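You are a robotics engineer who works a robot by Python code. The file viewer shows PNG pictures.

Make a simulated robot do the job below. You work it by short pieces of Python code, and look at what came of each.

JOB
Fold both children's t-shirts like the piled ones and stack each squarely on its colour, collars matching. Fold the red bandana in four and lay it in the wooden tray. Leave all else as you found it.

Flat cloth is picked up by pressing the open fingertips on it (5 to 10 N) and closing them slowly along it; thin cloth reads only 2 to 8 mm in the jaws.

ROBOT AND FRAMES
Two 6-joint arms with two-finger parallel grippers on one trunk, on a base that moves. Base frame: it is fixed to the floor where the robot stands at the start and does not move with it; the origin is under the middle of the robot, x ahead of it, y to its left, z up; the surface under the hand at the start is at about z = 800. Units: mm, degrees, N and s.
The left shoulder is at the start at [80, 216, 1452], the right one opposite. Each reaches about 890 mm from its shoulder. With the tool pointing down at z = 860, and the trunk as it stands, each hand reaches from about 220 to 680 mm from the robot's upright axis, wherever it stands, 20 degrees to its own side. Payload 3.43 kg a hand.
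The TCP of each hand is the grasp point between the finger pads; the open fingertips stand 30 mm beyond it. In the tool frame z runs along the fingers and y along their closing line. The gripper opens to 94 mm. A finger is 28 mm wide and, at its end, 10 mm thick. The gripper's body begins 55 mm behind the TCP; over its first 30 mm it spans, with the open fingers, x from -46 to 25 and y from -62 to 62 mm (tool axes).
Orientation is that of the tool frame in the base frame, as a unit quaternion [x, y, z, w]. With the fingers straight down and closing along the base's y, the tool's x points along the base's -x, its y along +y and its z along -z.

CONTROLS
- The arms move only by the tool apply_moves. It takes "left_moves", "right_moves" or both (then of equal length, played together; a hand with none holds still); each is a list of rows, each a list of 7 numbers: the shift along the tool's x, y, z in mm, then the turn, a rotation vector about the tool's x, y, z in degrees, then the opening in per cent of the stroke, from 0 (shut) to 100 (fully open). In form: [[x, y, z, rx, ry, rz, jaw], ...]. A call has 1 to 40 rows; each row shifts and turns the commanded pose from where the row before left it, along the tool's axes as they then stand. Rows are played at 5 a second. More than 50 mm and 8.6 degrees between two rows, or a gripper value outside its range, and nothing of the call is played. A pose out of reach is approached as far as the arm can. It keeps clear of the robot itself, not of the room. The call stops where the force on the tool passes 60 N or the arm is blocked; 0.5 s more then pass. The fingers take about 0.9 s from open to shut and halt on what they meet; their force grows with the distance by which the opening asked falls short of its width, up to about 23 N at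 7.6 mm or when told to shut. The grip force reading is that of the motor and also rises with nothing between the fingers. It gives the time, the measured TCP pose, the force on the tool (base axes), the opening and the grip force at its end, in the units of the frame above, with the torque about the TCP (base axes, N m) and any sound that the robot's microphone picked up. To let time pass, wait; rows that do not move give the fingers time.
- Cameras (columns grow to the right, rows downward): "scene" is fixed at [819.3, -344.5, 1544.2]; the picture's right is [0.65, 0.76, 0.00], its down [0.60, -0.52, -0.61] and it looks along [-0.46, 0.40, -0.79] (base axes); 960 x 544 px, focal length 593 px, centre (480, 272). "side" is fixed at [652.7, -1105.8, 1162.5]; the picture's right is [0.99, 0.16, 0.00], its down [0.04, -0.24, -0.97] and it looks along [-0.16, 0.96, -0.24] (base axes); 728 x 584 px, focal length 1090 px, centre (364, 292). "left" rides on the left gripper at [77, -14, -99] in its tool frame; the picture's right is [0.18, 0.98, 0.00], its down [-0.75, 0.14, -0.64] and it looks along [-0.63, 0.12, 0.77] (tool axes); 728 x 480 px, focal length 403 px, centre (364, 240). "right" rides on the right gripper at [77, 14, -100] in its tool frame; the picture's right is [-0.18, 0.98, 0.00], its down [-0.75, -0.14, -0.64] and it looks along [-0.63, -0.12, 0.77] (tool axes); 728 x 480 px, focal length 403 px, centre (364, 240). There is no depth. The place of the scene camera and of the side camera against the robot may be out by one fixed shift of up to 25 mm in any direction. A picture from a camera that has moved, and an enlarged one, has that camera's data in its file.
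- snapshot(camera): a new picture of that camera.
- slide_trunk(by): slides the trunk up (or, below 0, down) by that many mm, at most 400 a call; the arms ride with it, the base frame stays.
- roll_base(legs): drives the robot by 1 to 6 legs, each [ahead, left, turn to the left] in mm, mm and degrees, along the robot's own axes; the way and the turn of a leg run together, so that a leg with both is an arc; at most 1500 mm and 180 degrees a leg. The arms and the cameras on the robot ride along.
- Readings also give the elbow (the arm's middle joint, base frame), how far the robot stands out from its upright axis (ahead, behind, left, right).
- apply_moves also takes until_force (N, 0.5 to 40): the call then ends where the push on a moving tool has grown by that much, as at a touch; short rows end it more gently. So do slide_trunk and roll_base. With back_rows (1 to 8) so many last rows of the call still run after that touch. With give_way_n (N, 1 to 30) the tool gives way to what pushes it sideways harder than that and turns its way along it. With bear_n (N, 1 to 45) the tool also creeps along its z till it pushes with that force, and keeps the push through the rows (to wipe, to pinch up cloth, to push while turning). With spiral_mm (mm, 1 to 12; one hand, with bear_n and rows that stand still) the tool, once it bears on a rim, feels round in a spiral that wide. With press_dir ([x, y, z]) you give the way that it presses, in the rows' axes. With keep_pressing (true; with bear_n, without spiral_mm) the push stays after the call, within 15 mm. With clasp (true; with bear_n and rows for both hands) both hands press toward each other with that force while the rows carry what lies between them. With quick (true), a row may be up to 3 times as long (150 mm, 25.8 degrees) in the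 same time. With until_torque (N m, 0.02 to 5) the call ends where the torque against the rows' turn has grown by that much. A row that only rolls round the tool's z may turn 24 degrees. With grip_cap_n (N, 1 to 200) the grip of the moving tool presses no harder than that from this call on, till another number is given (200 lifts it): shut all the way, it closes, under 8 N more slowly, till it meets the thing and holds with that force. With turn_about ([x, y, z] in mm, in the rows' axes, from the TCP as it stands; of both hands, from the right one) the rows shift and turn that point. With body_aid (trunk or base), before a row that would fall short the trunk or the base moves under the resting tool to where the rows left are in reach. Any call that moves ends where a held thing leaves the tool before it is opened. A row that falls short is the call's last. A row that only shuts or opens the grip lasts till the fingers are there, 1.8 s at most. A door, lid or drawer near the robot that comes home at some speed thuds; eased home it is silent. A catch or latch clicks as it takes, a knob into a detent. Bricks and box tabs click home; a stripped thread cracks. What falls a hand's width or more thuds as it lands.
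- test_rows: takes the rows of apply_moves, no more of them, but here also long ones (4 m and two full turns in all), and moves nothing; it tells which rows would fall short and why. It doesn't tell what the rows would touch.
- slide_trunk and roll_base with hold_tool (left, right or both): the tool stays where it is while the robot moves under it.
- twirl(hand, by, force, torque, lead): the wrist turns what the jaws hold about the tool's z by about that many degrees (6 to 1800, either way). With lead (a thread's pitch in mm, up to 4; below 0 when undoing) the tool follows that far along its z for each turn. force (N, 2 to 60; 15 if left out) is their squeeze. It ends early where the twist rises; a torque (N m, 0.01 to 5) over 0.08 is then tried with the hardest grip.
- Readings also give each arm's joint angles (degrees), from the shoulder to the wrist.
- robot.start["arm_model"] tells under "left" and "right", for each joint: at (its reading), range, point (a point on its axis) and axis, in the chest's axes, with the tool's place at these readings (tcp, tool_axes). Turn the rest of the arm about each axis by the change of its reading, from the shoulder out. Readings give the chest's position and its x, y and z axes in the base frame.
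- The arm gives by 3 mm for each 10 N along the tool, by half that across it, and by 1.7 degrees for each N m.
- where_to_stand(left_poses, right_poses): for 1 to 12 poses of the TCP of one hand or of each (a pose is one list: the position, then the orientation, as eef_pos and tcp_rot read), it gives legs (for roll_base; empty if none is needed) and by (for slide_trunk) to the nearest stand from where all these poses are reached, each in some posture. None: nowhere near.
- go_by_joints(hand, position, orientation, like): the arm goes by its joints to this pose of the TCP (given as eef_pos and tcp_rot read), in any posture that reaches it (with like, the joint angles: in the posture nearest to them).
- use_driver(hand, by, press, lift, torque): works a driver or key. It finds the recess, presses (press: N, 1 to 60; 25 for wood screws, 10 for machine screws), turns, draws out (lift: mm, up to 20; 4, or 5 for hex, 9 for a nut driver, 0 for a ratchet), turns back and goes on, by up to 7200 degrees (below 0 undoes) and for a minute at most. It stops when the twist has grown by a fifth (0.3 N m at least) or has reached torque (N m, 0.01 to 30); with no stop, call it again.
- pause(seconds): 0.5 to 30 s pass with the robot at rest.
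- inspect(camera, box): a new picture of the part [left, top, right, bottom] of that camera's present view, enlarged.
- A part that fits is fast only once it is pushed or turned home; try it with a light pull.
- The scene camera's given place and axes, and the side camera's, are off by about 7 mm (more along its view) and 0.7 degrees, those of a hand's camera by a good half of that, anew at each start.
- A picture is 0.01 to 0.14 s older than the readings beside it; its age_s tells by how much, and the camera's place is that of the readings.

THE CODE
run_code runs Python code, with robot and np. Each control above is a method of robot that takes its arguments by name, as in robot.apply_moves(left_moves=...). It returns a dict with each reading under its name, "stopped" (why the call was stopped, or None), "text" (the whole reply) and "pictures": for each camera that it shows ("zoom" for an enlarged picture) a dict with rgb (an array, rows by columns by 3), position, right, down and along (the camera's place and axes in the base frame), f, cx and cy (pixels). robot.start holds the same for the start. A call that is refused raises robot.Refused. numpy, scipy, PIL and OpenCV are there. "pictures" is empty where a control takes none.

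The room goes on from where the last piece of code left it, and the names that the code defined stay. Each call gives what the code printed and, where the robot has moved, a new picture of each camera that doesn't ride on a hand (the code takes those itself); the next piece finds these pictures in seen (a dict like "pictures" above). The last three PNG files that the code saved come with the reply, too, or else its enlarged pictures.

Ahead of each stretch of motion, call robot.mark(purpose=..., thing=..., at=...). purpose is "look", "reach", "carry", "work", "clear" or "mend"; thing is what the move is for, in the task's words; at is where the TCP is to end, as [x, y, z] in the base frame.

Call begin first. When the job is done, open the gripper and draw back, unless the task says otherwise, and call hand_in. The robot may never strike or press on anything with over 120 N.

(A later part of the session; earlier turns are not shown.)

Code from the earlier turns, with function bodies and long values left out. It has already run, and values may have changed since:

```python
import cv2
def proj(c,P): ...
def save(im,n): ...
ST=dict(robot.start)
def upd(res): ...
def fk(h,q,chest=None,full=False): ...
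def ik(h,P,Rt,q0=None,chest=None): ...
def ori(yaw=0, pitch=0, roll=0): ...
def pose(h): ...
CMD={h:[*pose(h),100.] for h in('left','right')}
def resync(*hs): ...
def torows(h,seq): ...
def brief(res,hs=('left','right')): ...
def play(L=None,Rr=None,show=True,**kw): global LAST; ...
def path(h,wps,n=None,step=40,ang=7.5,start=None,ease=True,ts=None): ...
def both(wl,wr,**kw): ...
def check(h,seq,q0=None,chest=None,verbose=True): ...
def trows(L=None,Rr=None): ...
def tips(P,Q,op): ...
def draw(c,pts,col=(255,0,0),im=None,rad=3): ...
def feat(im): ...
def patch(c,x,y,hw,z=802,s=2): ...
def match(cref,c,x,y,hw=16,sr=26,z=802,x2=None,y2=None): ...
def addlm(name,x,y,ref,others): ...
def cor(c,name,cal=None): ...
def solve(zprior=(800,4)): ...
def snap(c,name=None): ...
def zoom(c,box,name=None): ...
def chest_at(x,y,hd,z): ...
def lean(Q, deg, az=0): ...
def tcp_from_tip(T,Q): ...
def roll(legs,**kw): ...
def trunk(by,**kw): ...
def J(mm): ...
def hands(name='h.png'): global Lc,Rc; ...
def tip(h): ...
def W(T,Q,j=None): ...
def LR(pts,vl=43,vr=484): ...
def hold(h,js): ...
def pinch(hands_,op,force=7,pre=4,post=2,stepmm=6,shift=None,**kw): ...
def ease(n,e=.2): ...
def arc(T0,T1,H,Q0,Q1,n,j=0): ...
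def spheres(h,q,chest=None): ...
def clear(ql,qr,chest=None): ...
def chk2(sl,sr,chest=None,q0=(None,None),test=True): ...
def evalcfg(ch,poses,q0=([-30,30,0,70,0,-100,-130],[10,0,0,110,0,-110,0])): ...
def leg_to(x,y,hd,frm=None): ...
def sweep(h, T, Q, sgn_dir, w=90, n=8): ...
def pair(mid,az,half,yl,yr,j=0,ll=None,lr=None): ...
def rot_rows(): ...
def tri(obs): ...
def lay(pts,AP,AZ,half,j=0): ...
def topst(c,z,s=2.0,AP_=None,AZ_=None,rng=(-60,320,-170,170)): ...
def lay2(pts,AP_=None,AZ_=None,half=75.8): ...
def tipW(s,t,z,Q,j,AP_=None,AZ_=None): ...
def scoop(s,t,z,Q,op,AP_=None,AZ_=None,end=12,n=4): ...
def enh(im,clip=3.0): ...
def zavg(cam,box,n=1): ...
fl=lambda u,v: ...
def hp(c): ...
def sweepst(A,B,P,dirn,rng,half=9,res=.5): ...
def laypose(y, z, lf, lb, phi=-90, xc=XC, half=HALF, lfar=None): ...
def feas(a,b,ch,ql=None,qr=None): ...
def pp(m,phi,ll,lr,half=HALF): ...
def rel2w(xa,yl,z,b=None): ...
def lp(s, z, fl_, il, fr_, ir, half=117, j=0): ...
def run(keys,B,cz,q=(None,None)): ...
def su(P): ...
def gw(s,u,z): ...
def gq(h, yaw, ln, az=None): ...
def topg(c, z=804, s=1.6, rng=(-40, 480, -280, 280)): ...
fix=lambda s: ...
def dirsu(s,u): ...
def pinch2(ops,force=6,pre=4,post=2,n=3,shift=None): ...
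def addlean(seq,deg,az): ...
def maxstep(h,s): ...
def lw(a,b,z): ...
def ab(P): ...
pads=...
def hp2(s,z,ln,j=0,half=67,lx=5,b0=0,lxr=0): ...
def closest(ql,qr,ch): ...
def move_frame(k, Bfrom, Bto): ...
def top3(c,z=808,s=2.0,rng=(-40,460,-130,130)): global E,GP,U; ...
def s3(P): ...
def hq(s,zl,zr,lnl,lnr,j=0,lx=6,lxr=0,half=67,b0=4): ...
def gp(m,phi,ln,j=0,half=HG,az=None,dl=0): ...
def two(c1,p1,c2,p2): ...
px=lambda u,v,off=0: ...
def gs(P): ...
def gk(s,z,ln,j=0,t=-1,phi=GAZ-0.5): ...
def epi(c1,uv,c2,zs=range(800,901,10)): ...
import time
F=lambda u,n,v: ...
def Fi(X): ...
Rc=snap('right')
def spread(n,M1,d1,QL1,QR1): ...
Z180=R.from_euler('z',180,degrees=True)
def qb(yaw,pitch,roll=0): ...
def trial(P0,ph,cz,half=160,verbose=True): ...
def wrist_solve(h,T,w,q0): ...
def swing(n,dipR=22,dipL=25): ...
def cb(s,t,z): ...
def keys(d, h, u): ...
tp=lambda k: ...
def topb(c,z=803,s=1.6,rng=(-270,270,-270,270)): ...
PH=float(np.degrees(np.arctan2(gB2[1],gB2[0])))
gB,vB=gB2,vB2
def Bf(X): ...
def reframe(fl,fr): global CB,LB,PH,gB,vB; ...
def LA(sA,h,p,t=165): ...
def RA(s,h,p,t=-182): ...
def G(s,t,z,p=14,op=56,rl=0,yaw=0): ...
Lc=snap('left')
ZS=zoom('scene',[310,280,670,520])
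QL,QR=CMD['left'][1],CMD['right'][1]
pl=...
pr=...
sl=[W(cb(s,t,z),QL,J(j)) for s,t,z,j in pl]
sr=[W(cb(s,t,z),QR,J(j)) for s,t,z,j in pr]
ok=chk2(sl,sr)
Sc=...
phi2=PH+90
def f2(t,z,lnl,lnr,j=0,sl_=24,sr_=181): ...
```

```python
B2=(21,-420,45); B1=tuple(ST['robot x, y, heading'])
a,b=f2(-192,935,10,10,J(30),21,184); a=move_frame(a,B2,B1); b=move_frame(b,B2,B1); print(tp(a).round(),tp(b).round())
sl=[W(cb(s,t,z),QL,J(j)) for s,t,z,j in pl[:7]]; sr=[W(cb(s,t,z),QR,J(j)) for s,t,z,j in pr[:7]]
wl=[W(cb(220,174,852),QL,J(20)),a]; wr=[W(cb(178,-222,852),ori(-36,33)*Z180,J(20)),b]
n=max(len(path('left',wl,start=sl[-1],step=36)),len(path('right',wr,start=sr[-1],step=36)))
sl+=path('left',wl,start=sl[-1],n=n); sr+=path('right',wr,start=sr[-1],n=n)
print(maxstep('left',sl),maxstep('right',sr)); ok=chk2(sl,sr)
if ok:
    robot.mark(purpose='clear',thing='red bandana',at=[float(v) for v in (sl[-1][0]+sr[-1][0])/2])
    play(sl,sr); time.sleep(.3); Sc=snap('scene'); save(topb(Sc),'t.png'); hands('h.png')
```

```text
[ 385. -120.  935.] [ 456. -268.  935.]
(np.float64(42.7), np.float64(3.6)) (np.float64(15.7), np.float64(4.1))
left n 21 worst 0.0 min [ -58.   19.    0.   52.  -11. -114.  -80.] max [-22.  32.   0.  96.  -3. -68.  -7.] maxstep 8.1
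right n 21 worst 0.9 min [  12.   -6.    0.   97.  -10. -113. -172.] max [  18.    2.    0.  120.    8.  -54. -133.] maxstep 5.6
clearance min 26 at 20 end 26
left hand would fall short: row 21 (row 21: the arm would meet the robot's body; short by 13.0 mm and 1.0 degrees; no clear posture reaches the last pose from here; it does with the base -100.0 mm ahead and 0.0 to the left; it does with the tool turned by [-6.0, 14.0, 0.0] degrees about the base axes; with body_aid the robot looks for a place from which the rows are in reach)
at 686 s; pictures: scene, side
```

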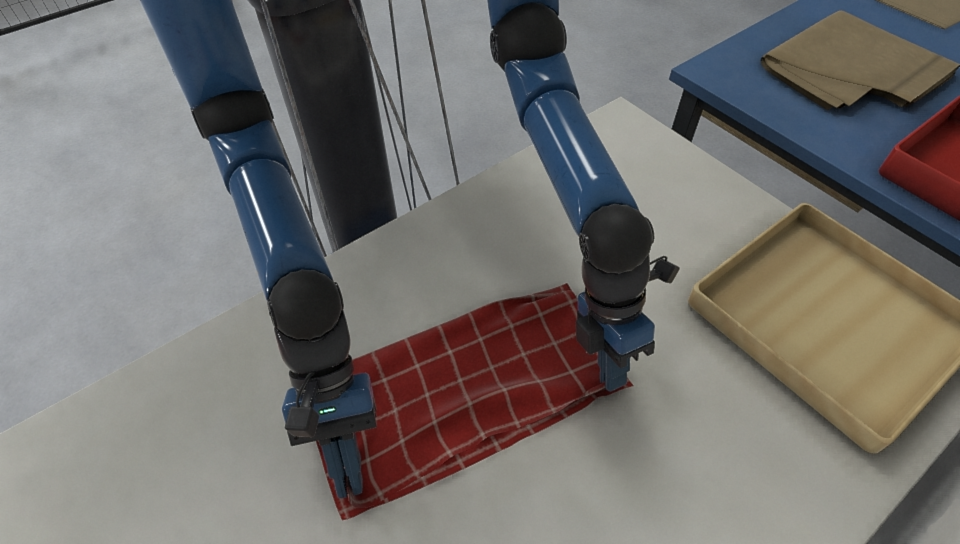

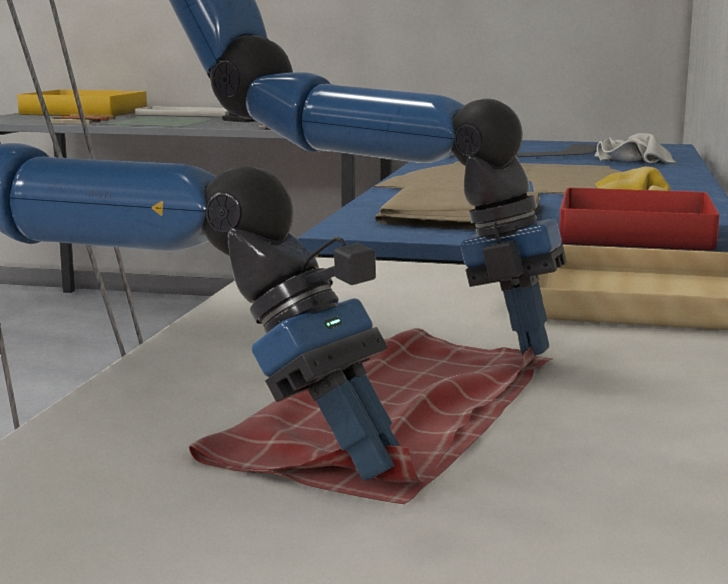

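```python
def f2(t,z,lnl,lnr,j=0,sl_=22,sr_=183): return W(cb(sl_,t,z),gq('left',phi2,lnl),j),W(cb(sr_,t,z),gq('right',phi2,lnr),j)
cz0=ST['chest position'][2]
def tr_stance(B,cz,keys_):
    A=[];Bq=[]
    for k in keys_:
        a,b=f2(*k); a=move_frame(a,B,B1); b=move_frame(b,B,B1); dz=np.array([0,0,cz0-cz])
        A.append((a[0]+dz,a[1],0)); Bq.append((b[0]+dz,b[1],0))
    return robot.test_rows(left_moves=torows('left',A),right_moves=torows('right',Bq))['text'][:230]
keys_=[(-192,850,8,8),(-200,803,4,4),(-160,865,14,12),(-100,915,24,18),(0,940,30,30),(120,900,28,38),(185,815,22,40),(215,815,22,42)]
for B,cz in [((22,-400,33),1330),((22,-400,37),1340),((22,-420,35),1320),((24,-380,33),1350),((22,-400,30),1310)]:
    ch=chest_at(*B,cz); ql=np.array([0,0,0,110,0,-90,-50.]); qr=np.array([0,0,0,110,0,-90,-120.]); o=[]
    for k in keys_:
        a,b=f2(*k); e1,e2,c,ql,qr=feas(a,b,ch,ql,qr); o.append((round(e1),round(e2),round(c),round(ql[0])))
    print(B,cz,o); print('   ',tr_stance(B,cz,keys_))
```

```text
(22, -400, 33) 1330 [(0, 0, 25, -52), (0, 0, 23, -50), (1, 0, 24, -51), (11, 0, 26, -48), (0, 0, 41, -37), (0, 0, 59, -22), (0, 0, 62, -14), (0, 9, 61, -11)]
    left hand would fall short: row 4, 5 (row 4: joint 5 at its end (1 is at the shoulder); short by 74.0 mm and 10.0 degrees; another posture of the arm reaches the last pose; with body_aid the robot looks for a place from which the 
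(22, -400, 37) 1340 [(0, 0, 22, -54), (0, 0, 20, -53), (0, 0, 21, -53), (2, 0, 22, -51), (0, 0, 40, -41), (0, 0, 59, -26), (0, 0, 62, -18), (0, 1, 63, -15)]
    every row is in reach
(22, -420, 35) 1320 [(1, 0, 31, -50), (0, 0, 28, -49), (4, 0, 30, -49), (11, 0, 30, -47), (0, 0, 44, -36), (0, 0, 59, -22), (0, 0, 62, -14), (0, 10, 61, -11)]
    left hand would fall short: row 3, 4, 5 (row 3: joint 5 at its end (1 is at the shoulder); short by 8.0 mm and 1.0 degrees; another posture of the arm reaches the last pose; with body_aid the robot looks for a place from which the
(24, -380, 33) 1350 [(0, 0, 18, -54), (0, 0, 16, -53), (0, 0, 17, -53), (4, 0, 19, -50), (0, 0, 38, -40), (0, 0, 59, -25), (0, 0, 62, -16), (0, 6, 62, -13)]
    left hand would fall short: row 4 (row 4: joint 5 at its end (1 is at the shoulder); short by 23.0 mm and 3.0 degrees; another posture of the arm reaches the last pose; with body_aid the robot looks for a place from which the rows
(22, -400, 30) 1310 [(11, 0, 32, -49), (0, 0, 25, -48), (15, 0, 31, -48), (24, 0, 33, -46), (6, 0, 44, -35), (0, 0, 59, -19), (0, 0, 62, -11), (0, 10, 61, -8)]
    left hand would fall short: row 1, 3, 4, 5, 6 (row 1: joint 5 at its end (1 is at the shoulder); short by 21.0 mm and 4.0 degrees; another posture of the arm reaches the last pose; with body_aid the robot looks for a place from wh
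at 686 s; pictures: scene, side
```

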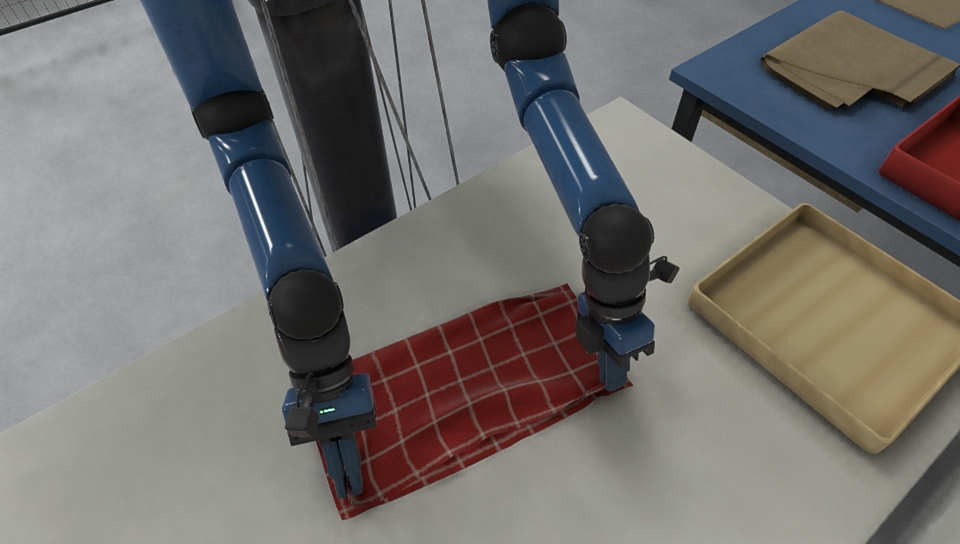

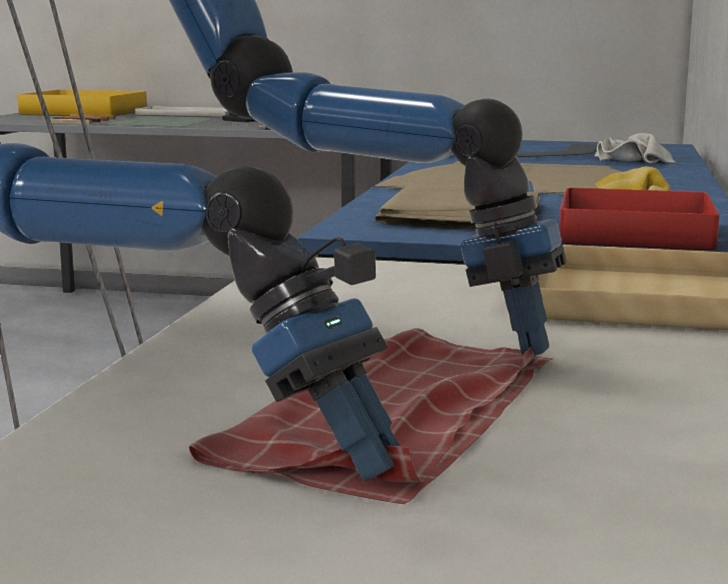

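```python
B2=(22,-402,36)
a,b=f2(-192,915,9,9,J(30)); a=move_frame(a,B2,B1); b=move_frame(b,B2,B1); print(tp(a).round(),tp(b).round())
sl=[W(cb(s,t,z),QL,J(j)) for s,t,z,j in pl[:7]]; sr=[W(cb(s,t,z),QR,J(j)) for s,t,z,j in pr[:7]]
wl=[W(cb(220,174,852),QL,J(20)),a]; wr=[W(cb(178,-222,852),ori(-38,33)*Z180,J(20)),b]
n=max(len(path('left',wl,start=sl[-1],step=36)),len(path('right',wr,start=sr[-1],step=36)))
sl+=path('left',wl,start=sl[-1],n=n); sr+=path('right',wr,start=sr[-1],n=n)
print(maxstep('left',sl),maxstep('right',sr)); ok=chk2(sl,sr)
if ok:
    robot.mark(purpose='clear',thing='red bandana',at=[float(v) for v in (sl[-1][0]+sr[-1][0])/2])
    play(sl,sr); time.sleep(.3); Sc=snap('scene'); save(topb(Sc),'t.png'); hands('h.png')
```

```text
[397. -78. 915.] [ 488. -211.  915.]
(np.float64(42.5), np.float64(4.9)) (np.float64(23.5), np.float64(4.2))
left n 20 worst 0.0 min [ -54.   14.    0.   52.  -10. -113.  -80.] max [-22.  32.   0.  99.  -3. -68.  -2.] maxstep 9.1
right n 20 worst 0.9 min [   7.   -6.    0.   97.  -10. -110. -172.] max [  18.    3.    0.  114.    7.  -54. -132.] maxstep 5.8
clearance min 24 at 19 end 24
every row is in reach
t 690.6 stopped: None
  left [392.4 -79.4 944.6] z-ax [ 0.13  0.09 -0.99] y-ax [0.82 0.56 0.16] F [2.1, 0.4, 0.2] open 29.8 grip 0.1 q [-53.9, 13.8, 0.0, 99.3, -9.9, -113.0, -2.5] err [-0.8  1.5 -0. ]
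  right [ 484.2 -213.1  944.2] z-ax [ 0.13  0.08 -0.99] y-ax [-0.82 -0.56 -0.16] F [-0.5, 1.6, -0.6] open 30.1 grip 0.0 q [6.9, 2.5, 0.0, 113.8, 6.4, -109.5, -131.9] err [-0.2  0.5 -0.4]
at 691 s; pictures: scene, side, t.png, h.png
```

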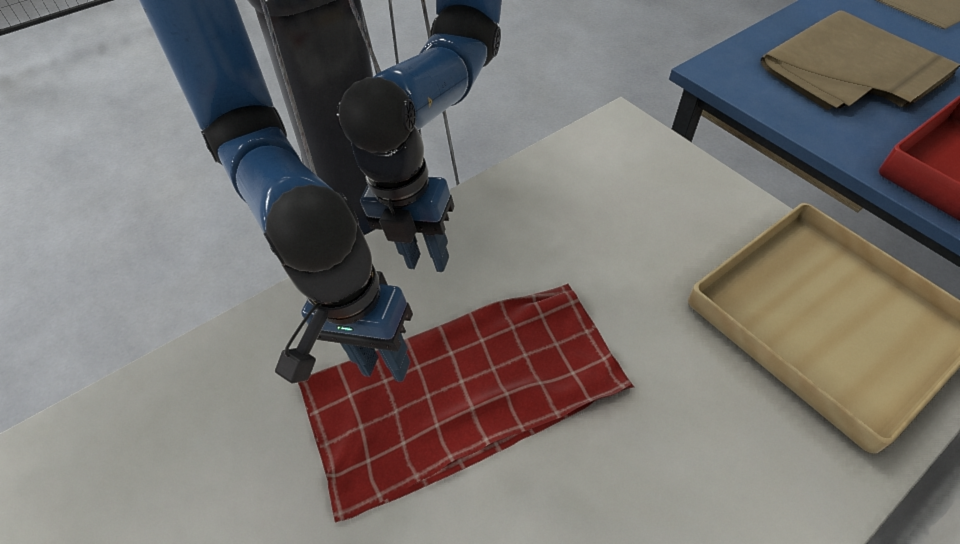

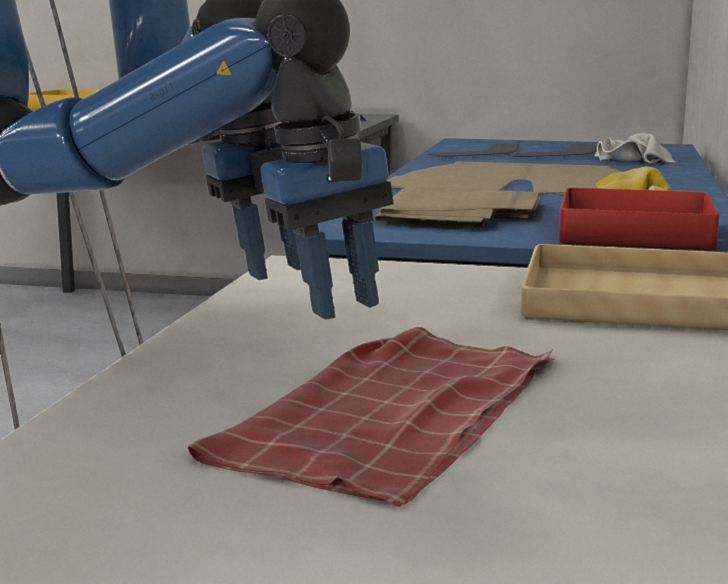

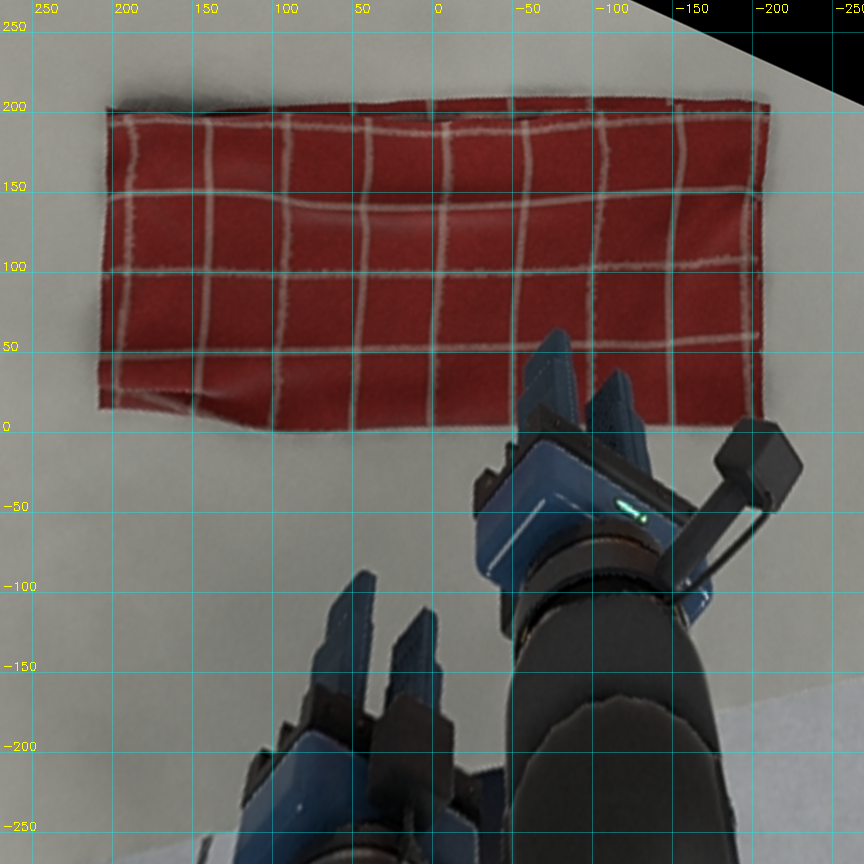

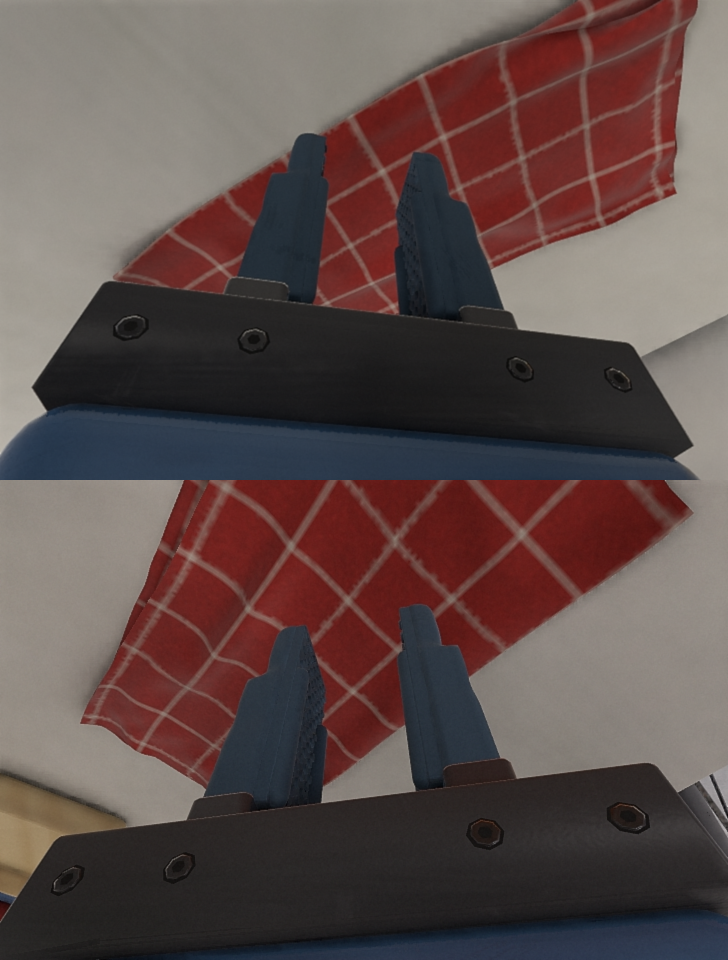

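```python
ZR=zoom('scene',[280,365,420,535]); ZLf=zoom('scene',[490,270,650,410])
save(np.hstack([enh(topb(ZLf,803,4,(-20,225,130,230)),2),enh(topb(ZR,803,4,(-20,225,-230,-130)),2)]),'a.png')
ZD=zoom('side',[175,410,425,520]); save(enh(ZD['rgb'],2),'b.png')
lg=leg_to(*B2); print(lg)
robot.mark(purpose='reach',thing='red bandana',at=[float(v) for v in cb(102,-192,836)])
roll([lg]); trunk(-52); print(Bf(tip('left')),Bf(tip('right')))
```

```text
[-148.85714122173866, -441.1593460161779, 38.9]
None [26.0, -411.1, 36.1] [24.9, -410.2, 1399.6]
None [25.1, -411.6, 1347.5] [381.4, -291.1, 893.1] [536.5, -336.8, 892.4]
[  22.4 -198.5  863.5] [ 184.3 -198.   862.8]
at 696 s; pictures: scene, side, a.png, b.png
```

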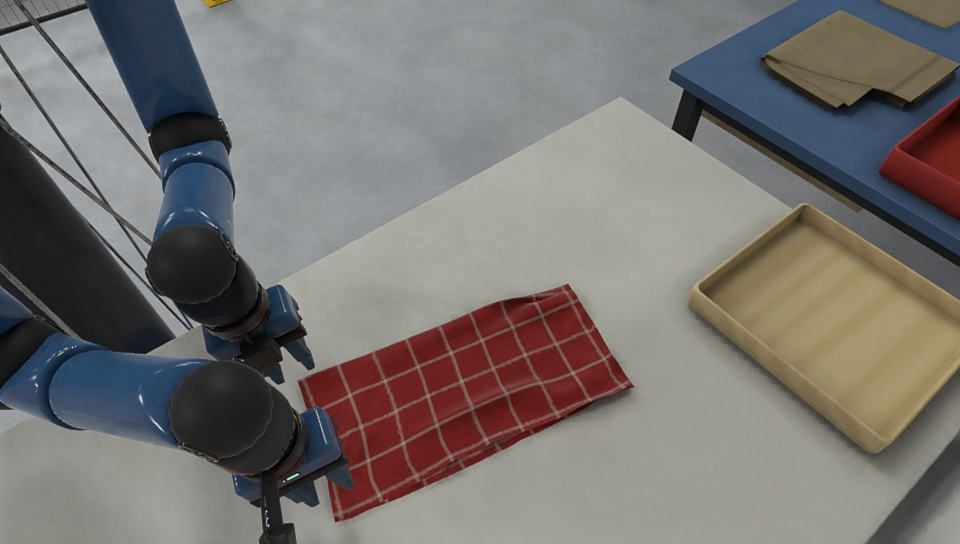

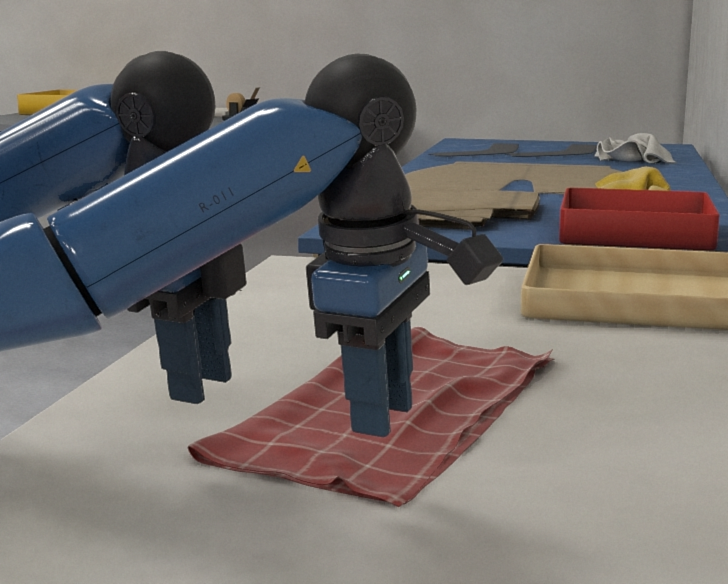

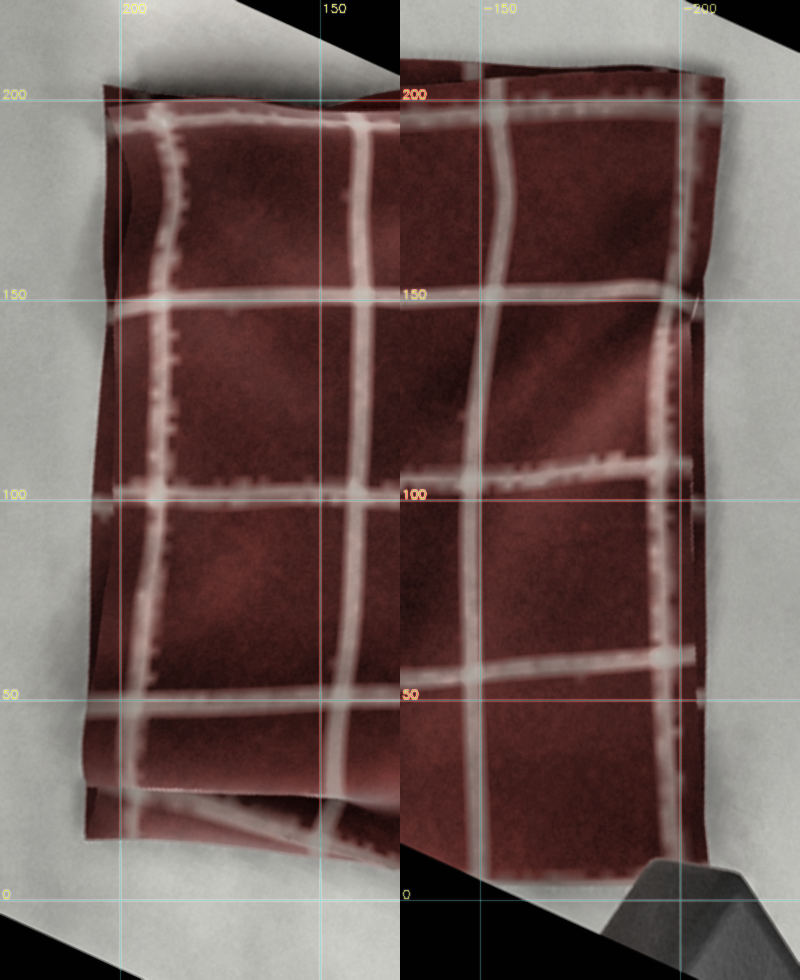

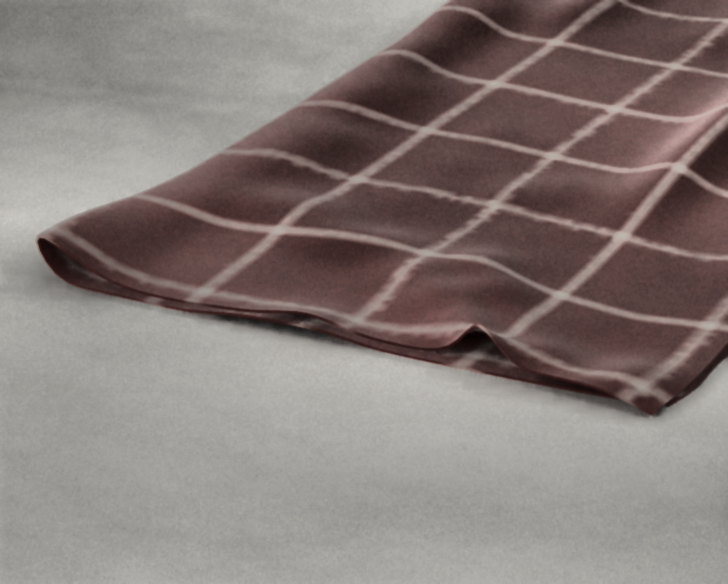

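```python
hands('h.png'); op=30
TgL=cb(27,-206-3+op/2,807); TgR=cb(183,-210-2.5+op/2,807); QL=gq('left',phi2,4.3); QR=gq('right',phi2,4.3)
save(np.vstack([cv2.resize(pads(Lc,TgL-[0,0,4],QL,op)[0:260,150:600],None,fx=2,fy=2),cv2.resize(pads(Rc,TgR-[0,0,4],QR,op)[0:260,150:600],None,fx=2,fy=2)]),'a.png')
save(np.hstack([enh(topb(Lc,803,4,(-20,225,-230,-130)),2),enh(topb(Rc,803,4,(-20,225,-230,-130)),2)]),'b.png')
def fold2(t0L,t0R,t1,sL0=27,sR0=183,sL1=None,sR1=None):
    sL1=sL0 if sL1 is None else sL1; sR1=sR0 if sR1 is None else sR1
    prof=[(0.03,22,7,7),(0.12,66,16,13),(0.28,112,28,20),(0.5,132,33,30),(0.72,116,32,36),(0.88,72,27,39),(0.96,36,24,40)]
    A=[];B=[]
    for u,h,l1,l2 in prof:
        A.append(W(cb(sL0+(sL1-sL0)*u,t0L+(t1-t0L)*u,801+h),gq('left',phi2,l1,az=phi2-18*np.sin(np.pi*min(1,u*1.3))),0))
        B.append(W(cb(sR0+(sR1-sR0)*u,t0R+(t1-t0R)*u,801+h),gq('right',phi2,l2),0))
    return A,B
A,Bq=fold2(-179,-182,183)
ts=np.array([.08,.2,.36,.54,.73,.89,1])
sl=[W(TgL,QL,0)]+path('left',A,n=26,ts=ts,start=W(TgL+vB*15,QL,0)); sr=[W(TgR,QR,0)]+path('right',Bq,n=26,ts=ts,start=W(TgR+vB*15,QR,0))
print(chk2(sl,sr))
```

```text
left n 27 worst 0.0 min [ -51.   12.    0.   68.  -28. -109.  -35.] max [-18.  29.   0. 108.  -4. -83.  -3.] maxstep 4.2
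right n 27 worst 0.0 min [ -11.    3.    0.   47.    3. -106. -131.] max [   5.   38.    0.  108.   22.  -50. -118.] maxstep 6.4
clearance min 24 at 0 end 57
every row is in reach
True
at 696 s; pictures: scene, side, h.png, a.png, b.png
```

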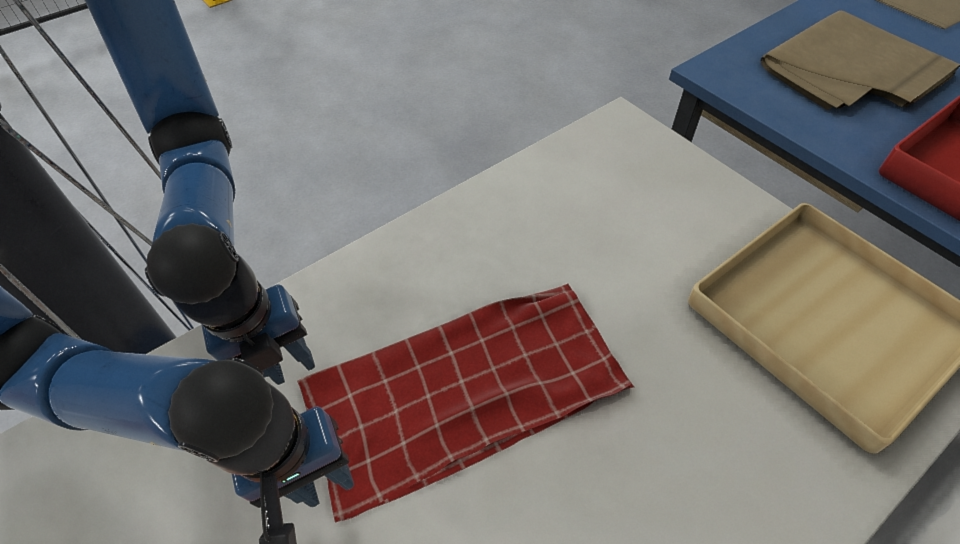

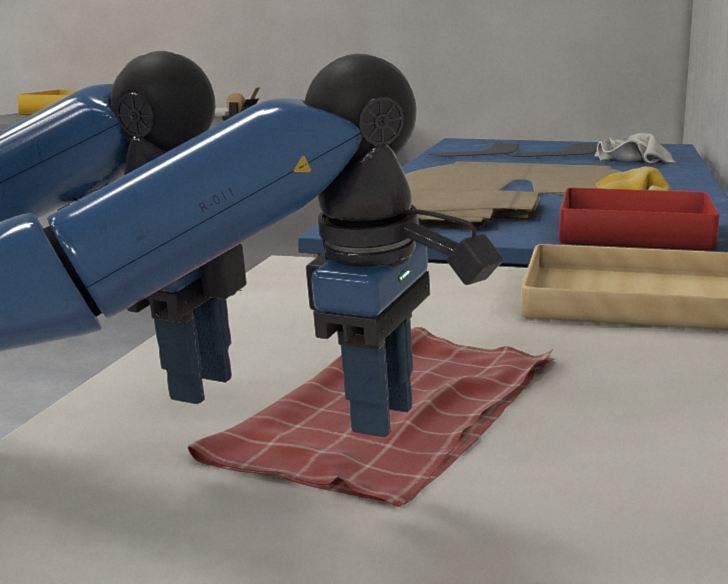

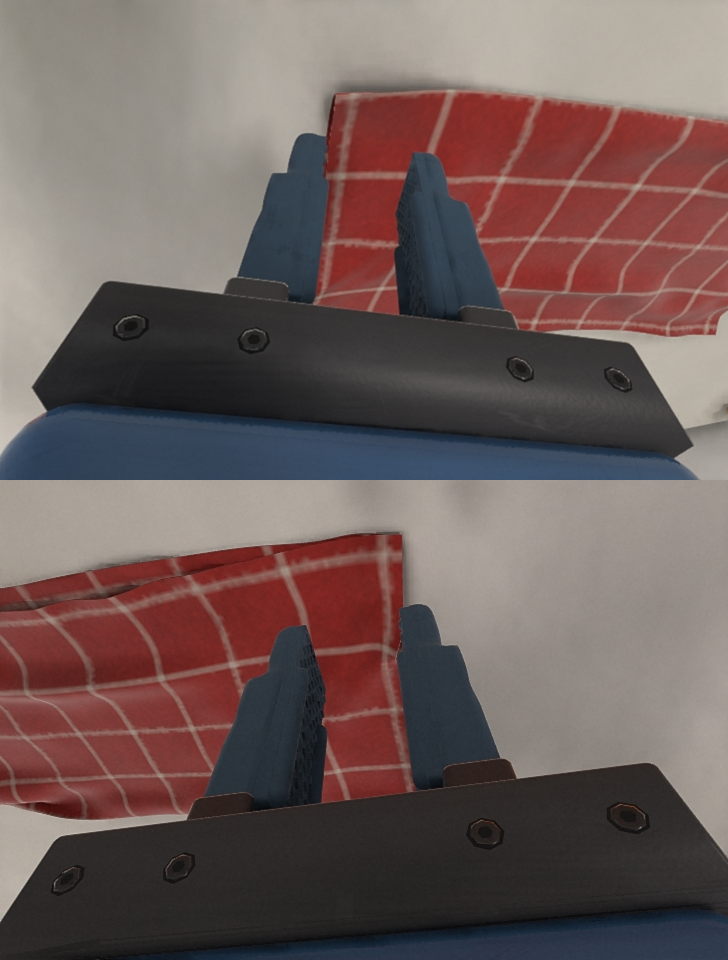

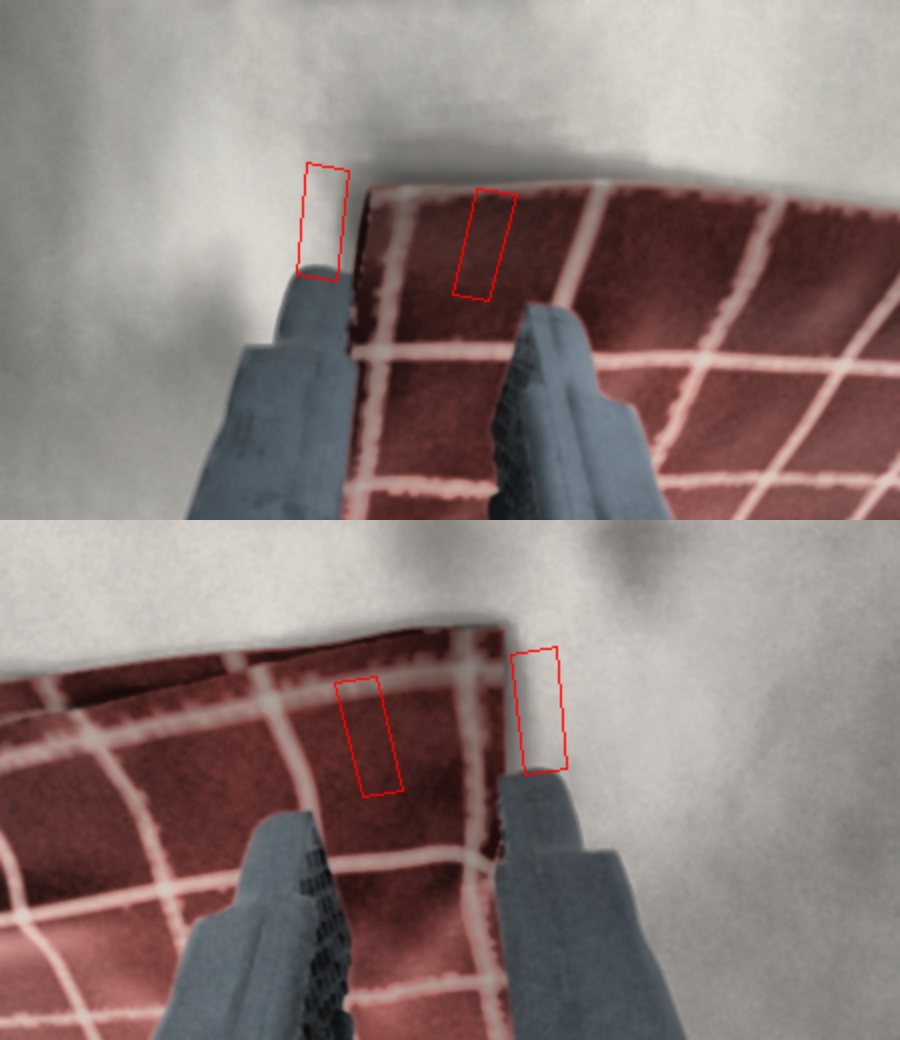

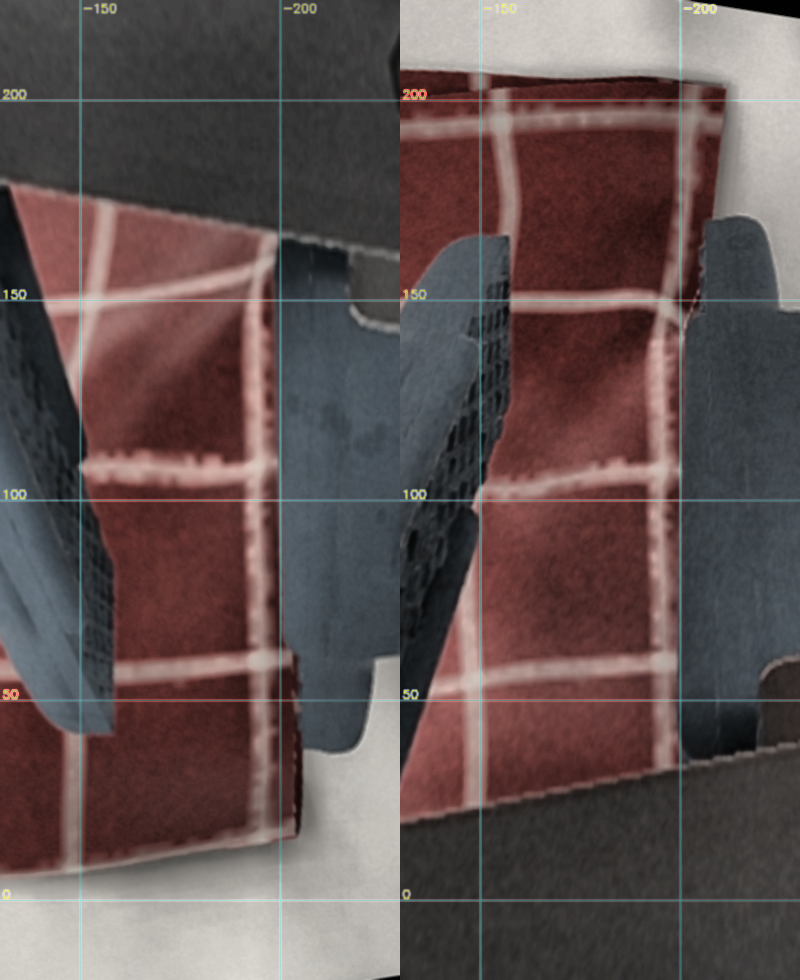

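```python
resync(); op=31
TgL=cb(32,-205.5-3+op/2,807); TgR=cb(182,-210.5-2.5+op/2,807); QL=gq('left',phi2,4.2); QR=gq('right',phi2,4.2)
sl=path('left',[W(TgL+[0,0,20],QL,J(op)),W(TgL,QL,J(op))],n=5); sr=path('right',[W(TgR+[0,0,20],QR,J(op)),W(TgR,QR,J(op))],n=5)
ok=chk2(sl,sr)
if ok:
    robot.mark(purpose='reach',thing='red bandana',at=[float(v) for v in (sl[-1][0]+sr[-1][0])/2])
    r=play(sl,sr)
    if not r['stopped']:
        pinch2({'left':op,'right':op},force=6,shift={'left':vB*op/2,'right':vB*op/2})
    a=zoom('left',[270,70,480,240]); b=zoom('right',[250,60,460,230]); save(np.vstack([enh(a['rgb'],2),enh(b['rgb'],2)]),'a.png'); print(Bf(tip('left')),Bf(tip('right')))
    ZD=zoom('side',[175,400,425,520]); save(enh(ZD['rgb'],2),'b.png')
```

```text
left n 5 worst 0.0 min [ -53.   14.    0.   90.   -9. -112.   -3.] max [ -50.   14.    0.   98.   -4. -103.   -3.] maxstep 2.8
right n 5 worst 0.0 min [   5.    3.    0.  104.    3. -109. -132.] max [   6.    3.    0.  113.    6. -103. -131.] maxstep 3.0
clearance min 20 at 4 end 20
every row is in reach
t 696.9 stopped: None
  left [ 392.6 -286.2  836.3] z-ax [ 0.02  0.07 -1.  ] y-ax [0.28 0.96 0.07] F [1.4, -0.1, 0.0] open 29.8 grip 0.2 q [-50.5, 13.6, 0.0, 89.7, -4.3, -102.9, -3.0] err [-0.2 -0.1 -0.6]
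  right [ 534.7 -333.4  836.6] z-ax [ 0.02  0.07 -1.  ] y-ax [-0.28 -0.96 -0.07] F [0.4, -0.1, -1.7] open 30.1 grip 0.1 q [4.5, 2.5, 0.0, 103.9, 2.8, -103.2, -131.2] err [-0.6 -0.1 -0.3]
t 699.2 stopped: None
  left [ 396.7 -271.1  832.4] z-ax [ 0.03  0.07 -1.  ] y-ax [0.28 0.96 0.08] F [1.9, -2.3, 5.8] open 6.1 grip 2.5 q [-48.5, 13.6, 0.0, 88.9, -4.4, -101.7, -4.9] err [-0.6  0.2 -4.5]
  right [ 538.9 -318.2  831.4] z-ax [ 0.02  0.07 -1.  ] y-ax [-0.28 -0.96 -0.07] F [-1.6, -2.0, 3.6] open 1.9 grip 22.9 q [2.9, 4.3, 0.0, 100.7, 2.6, -101.8, -129.8] err [-0.8  0.2 -5.5]
[  31.7 -177.4  802.5] [ 181.3 -182.1  801.5]
at 699 s; pictures: scene, side, a.png, b.png
```

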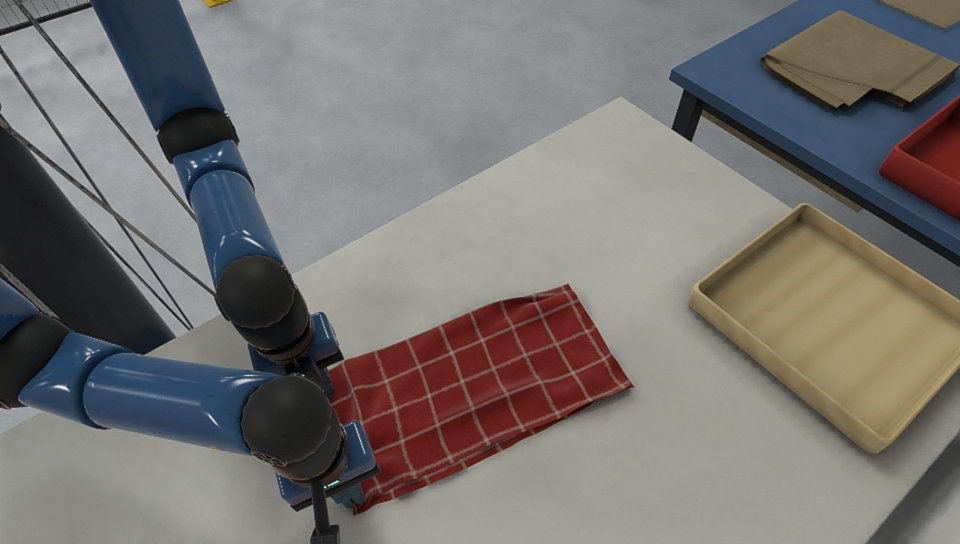

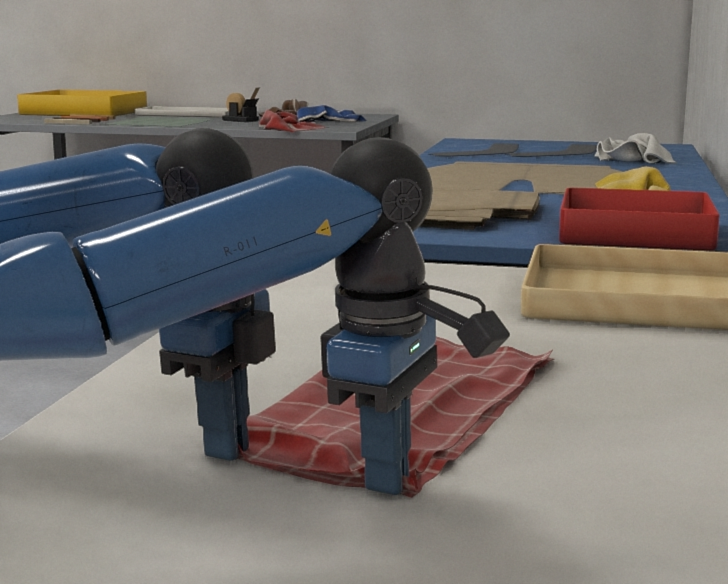

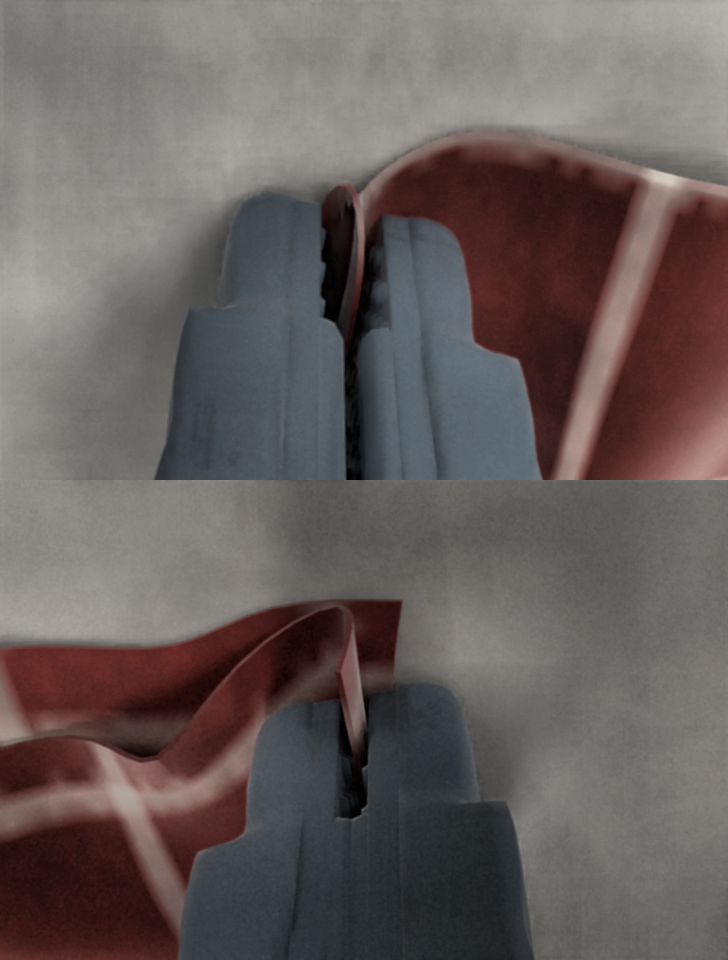

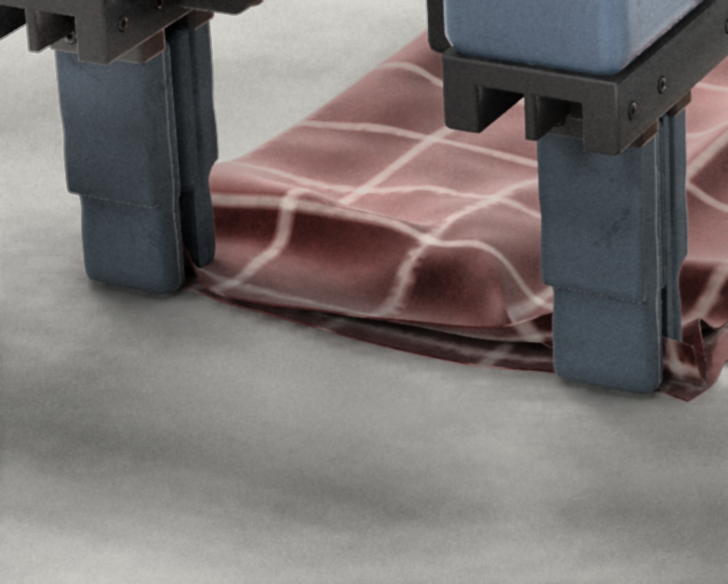

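```python
T0=tip('right')
sr=[W(T0+[0,0,6],QR,0),W(T0-vB*5+[0,0,8],QR,J(14)),W(T0-vB*13+[0,0,8],QR,J(20)),W(T0-vB*24+[0,0,8],QR,J(22)),W(T0-vB*32+[0,0,12],QR,J(24)),W(T0-vB*24+[0,0,28],gq('right',phi2,2),J(26)),W(T0-vB*8+[0,0,34],gq('right',phi2,0),J(26))]
sl=path('left',[W(tip('left')+[0,0,1],QL,0)],n=1)*len(sr)
ok=chk2(sl,sr)
if ok:
    robot.mark(purpose='mend',thing='red bandana',at=[float(v) for v in sr[-1][0]])
    play(None,sr); Rc=snap('right'); save(cv2.resize(enh(Rc['rgb'],2)[0:280,150:560],None,fx=2.5,fy=2.5),'a.png')
    save(enh(topb(Rc,803,5,(120,225,-230,-120)),2),'c.png')
    ZD=zoom('side',[300,440,460,530]); save(enh(ZD['rgb'],2),'b.png')
```

```text
left n 7 worst 0.0 min [ -48.   14.    0.   89.   -4. -102.   -5.] max [ -48.   14.    0.   89.   -4. -102.   -5.] maxstep 0.0
right n 7 worst 0.0 min [   2.    1.    0.  101.    0. -111. -133.] max [   6.    7.    0.  107.    3. -103. -130.] maxstep 4.2
clearance min 17 at 6 end 17
every row is in reach
t 701.1 stopped: None
  right [ 537.7 -324.3  866.6] z-ax [-0.  0. -1.] y-ax [-0.28 -0.96 -0.  ] F [-0.2, -1.0, -0.6] open 25.9 grip 0.1 q [2.3, 6.5, 0.0, 104.6, 0.2, -111.1, -129.7] err [ 0.4 -0.4  1.1]
at 701 s; pictures: scene, side, a.png, c.png, b.png
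```

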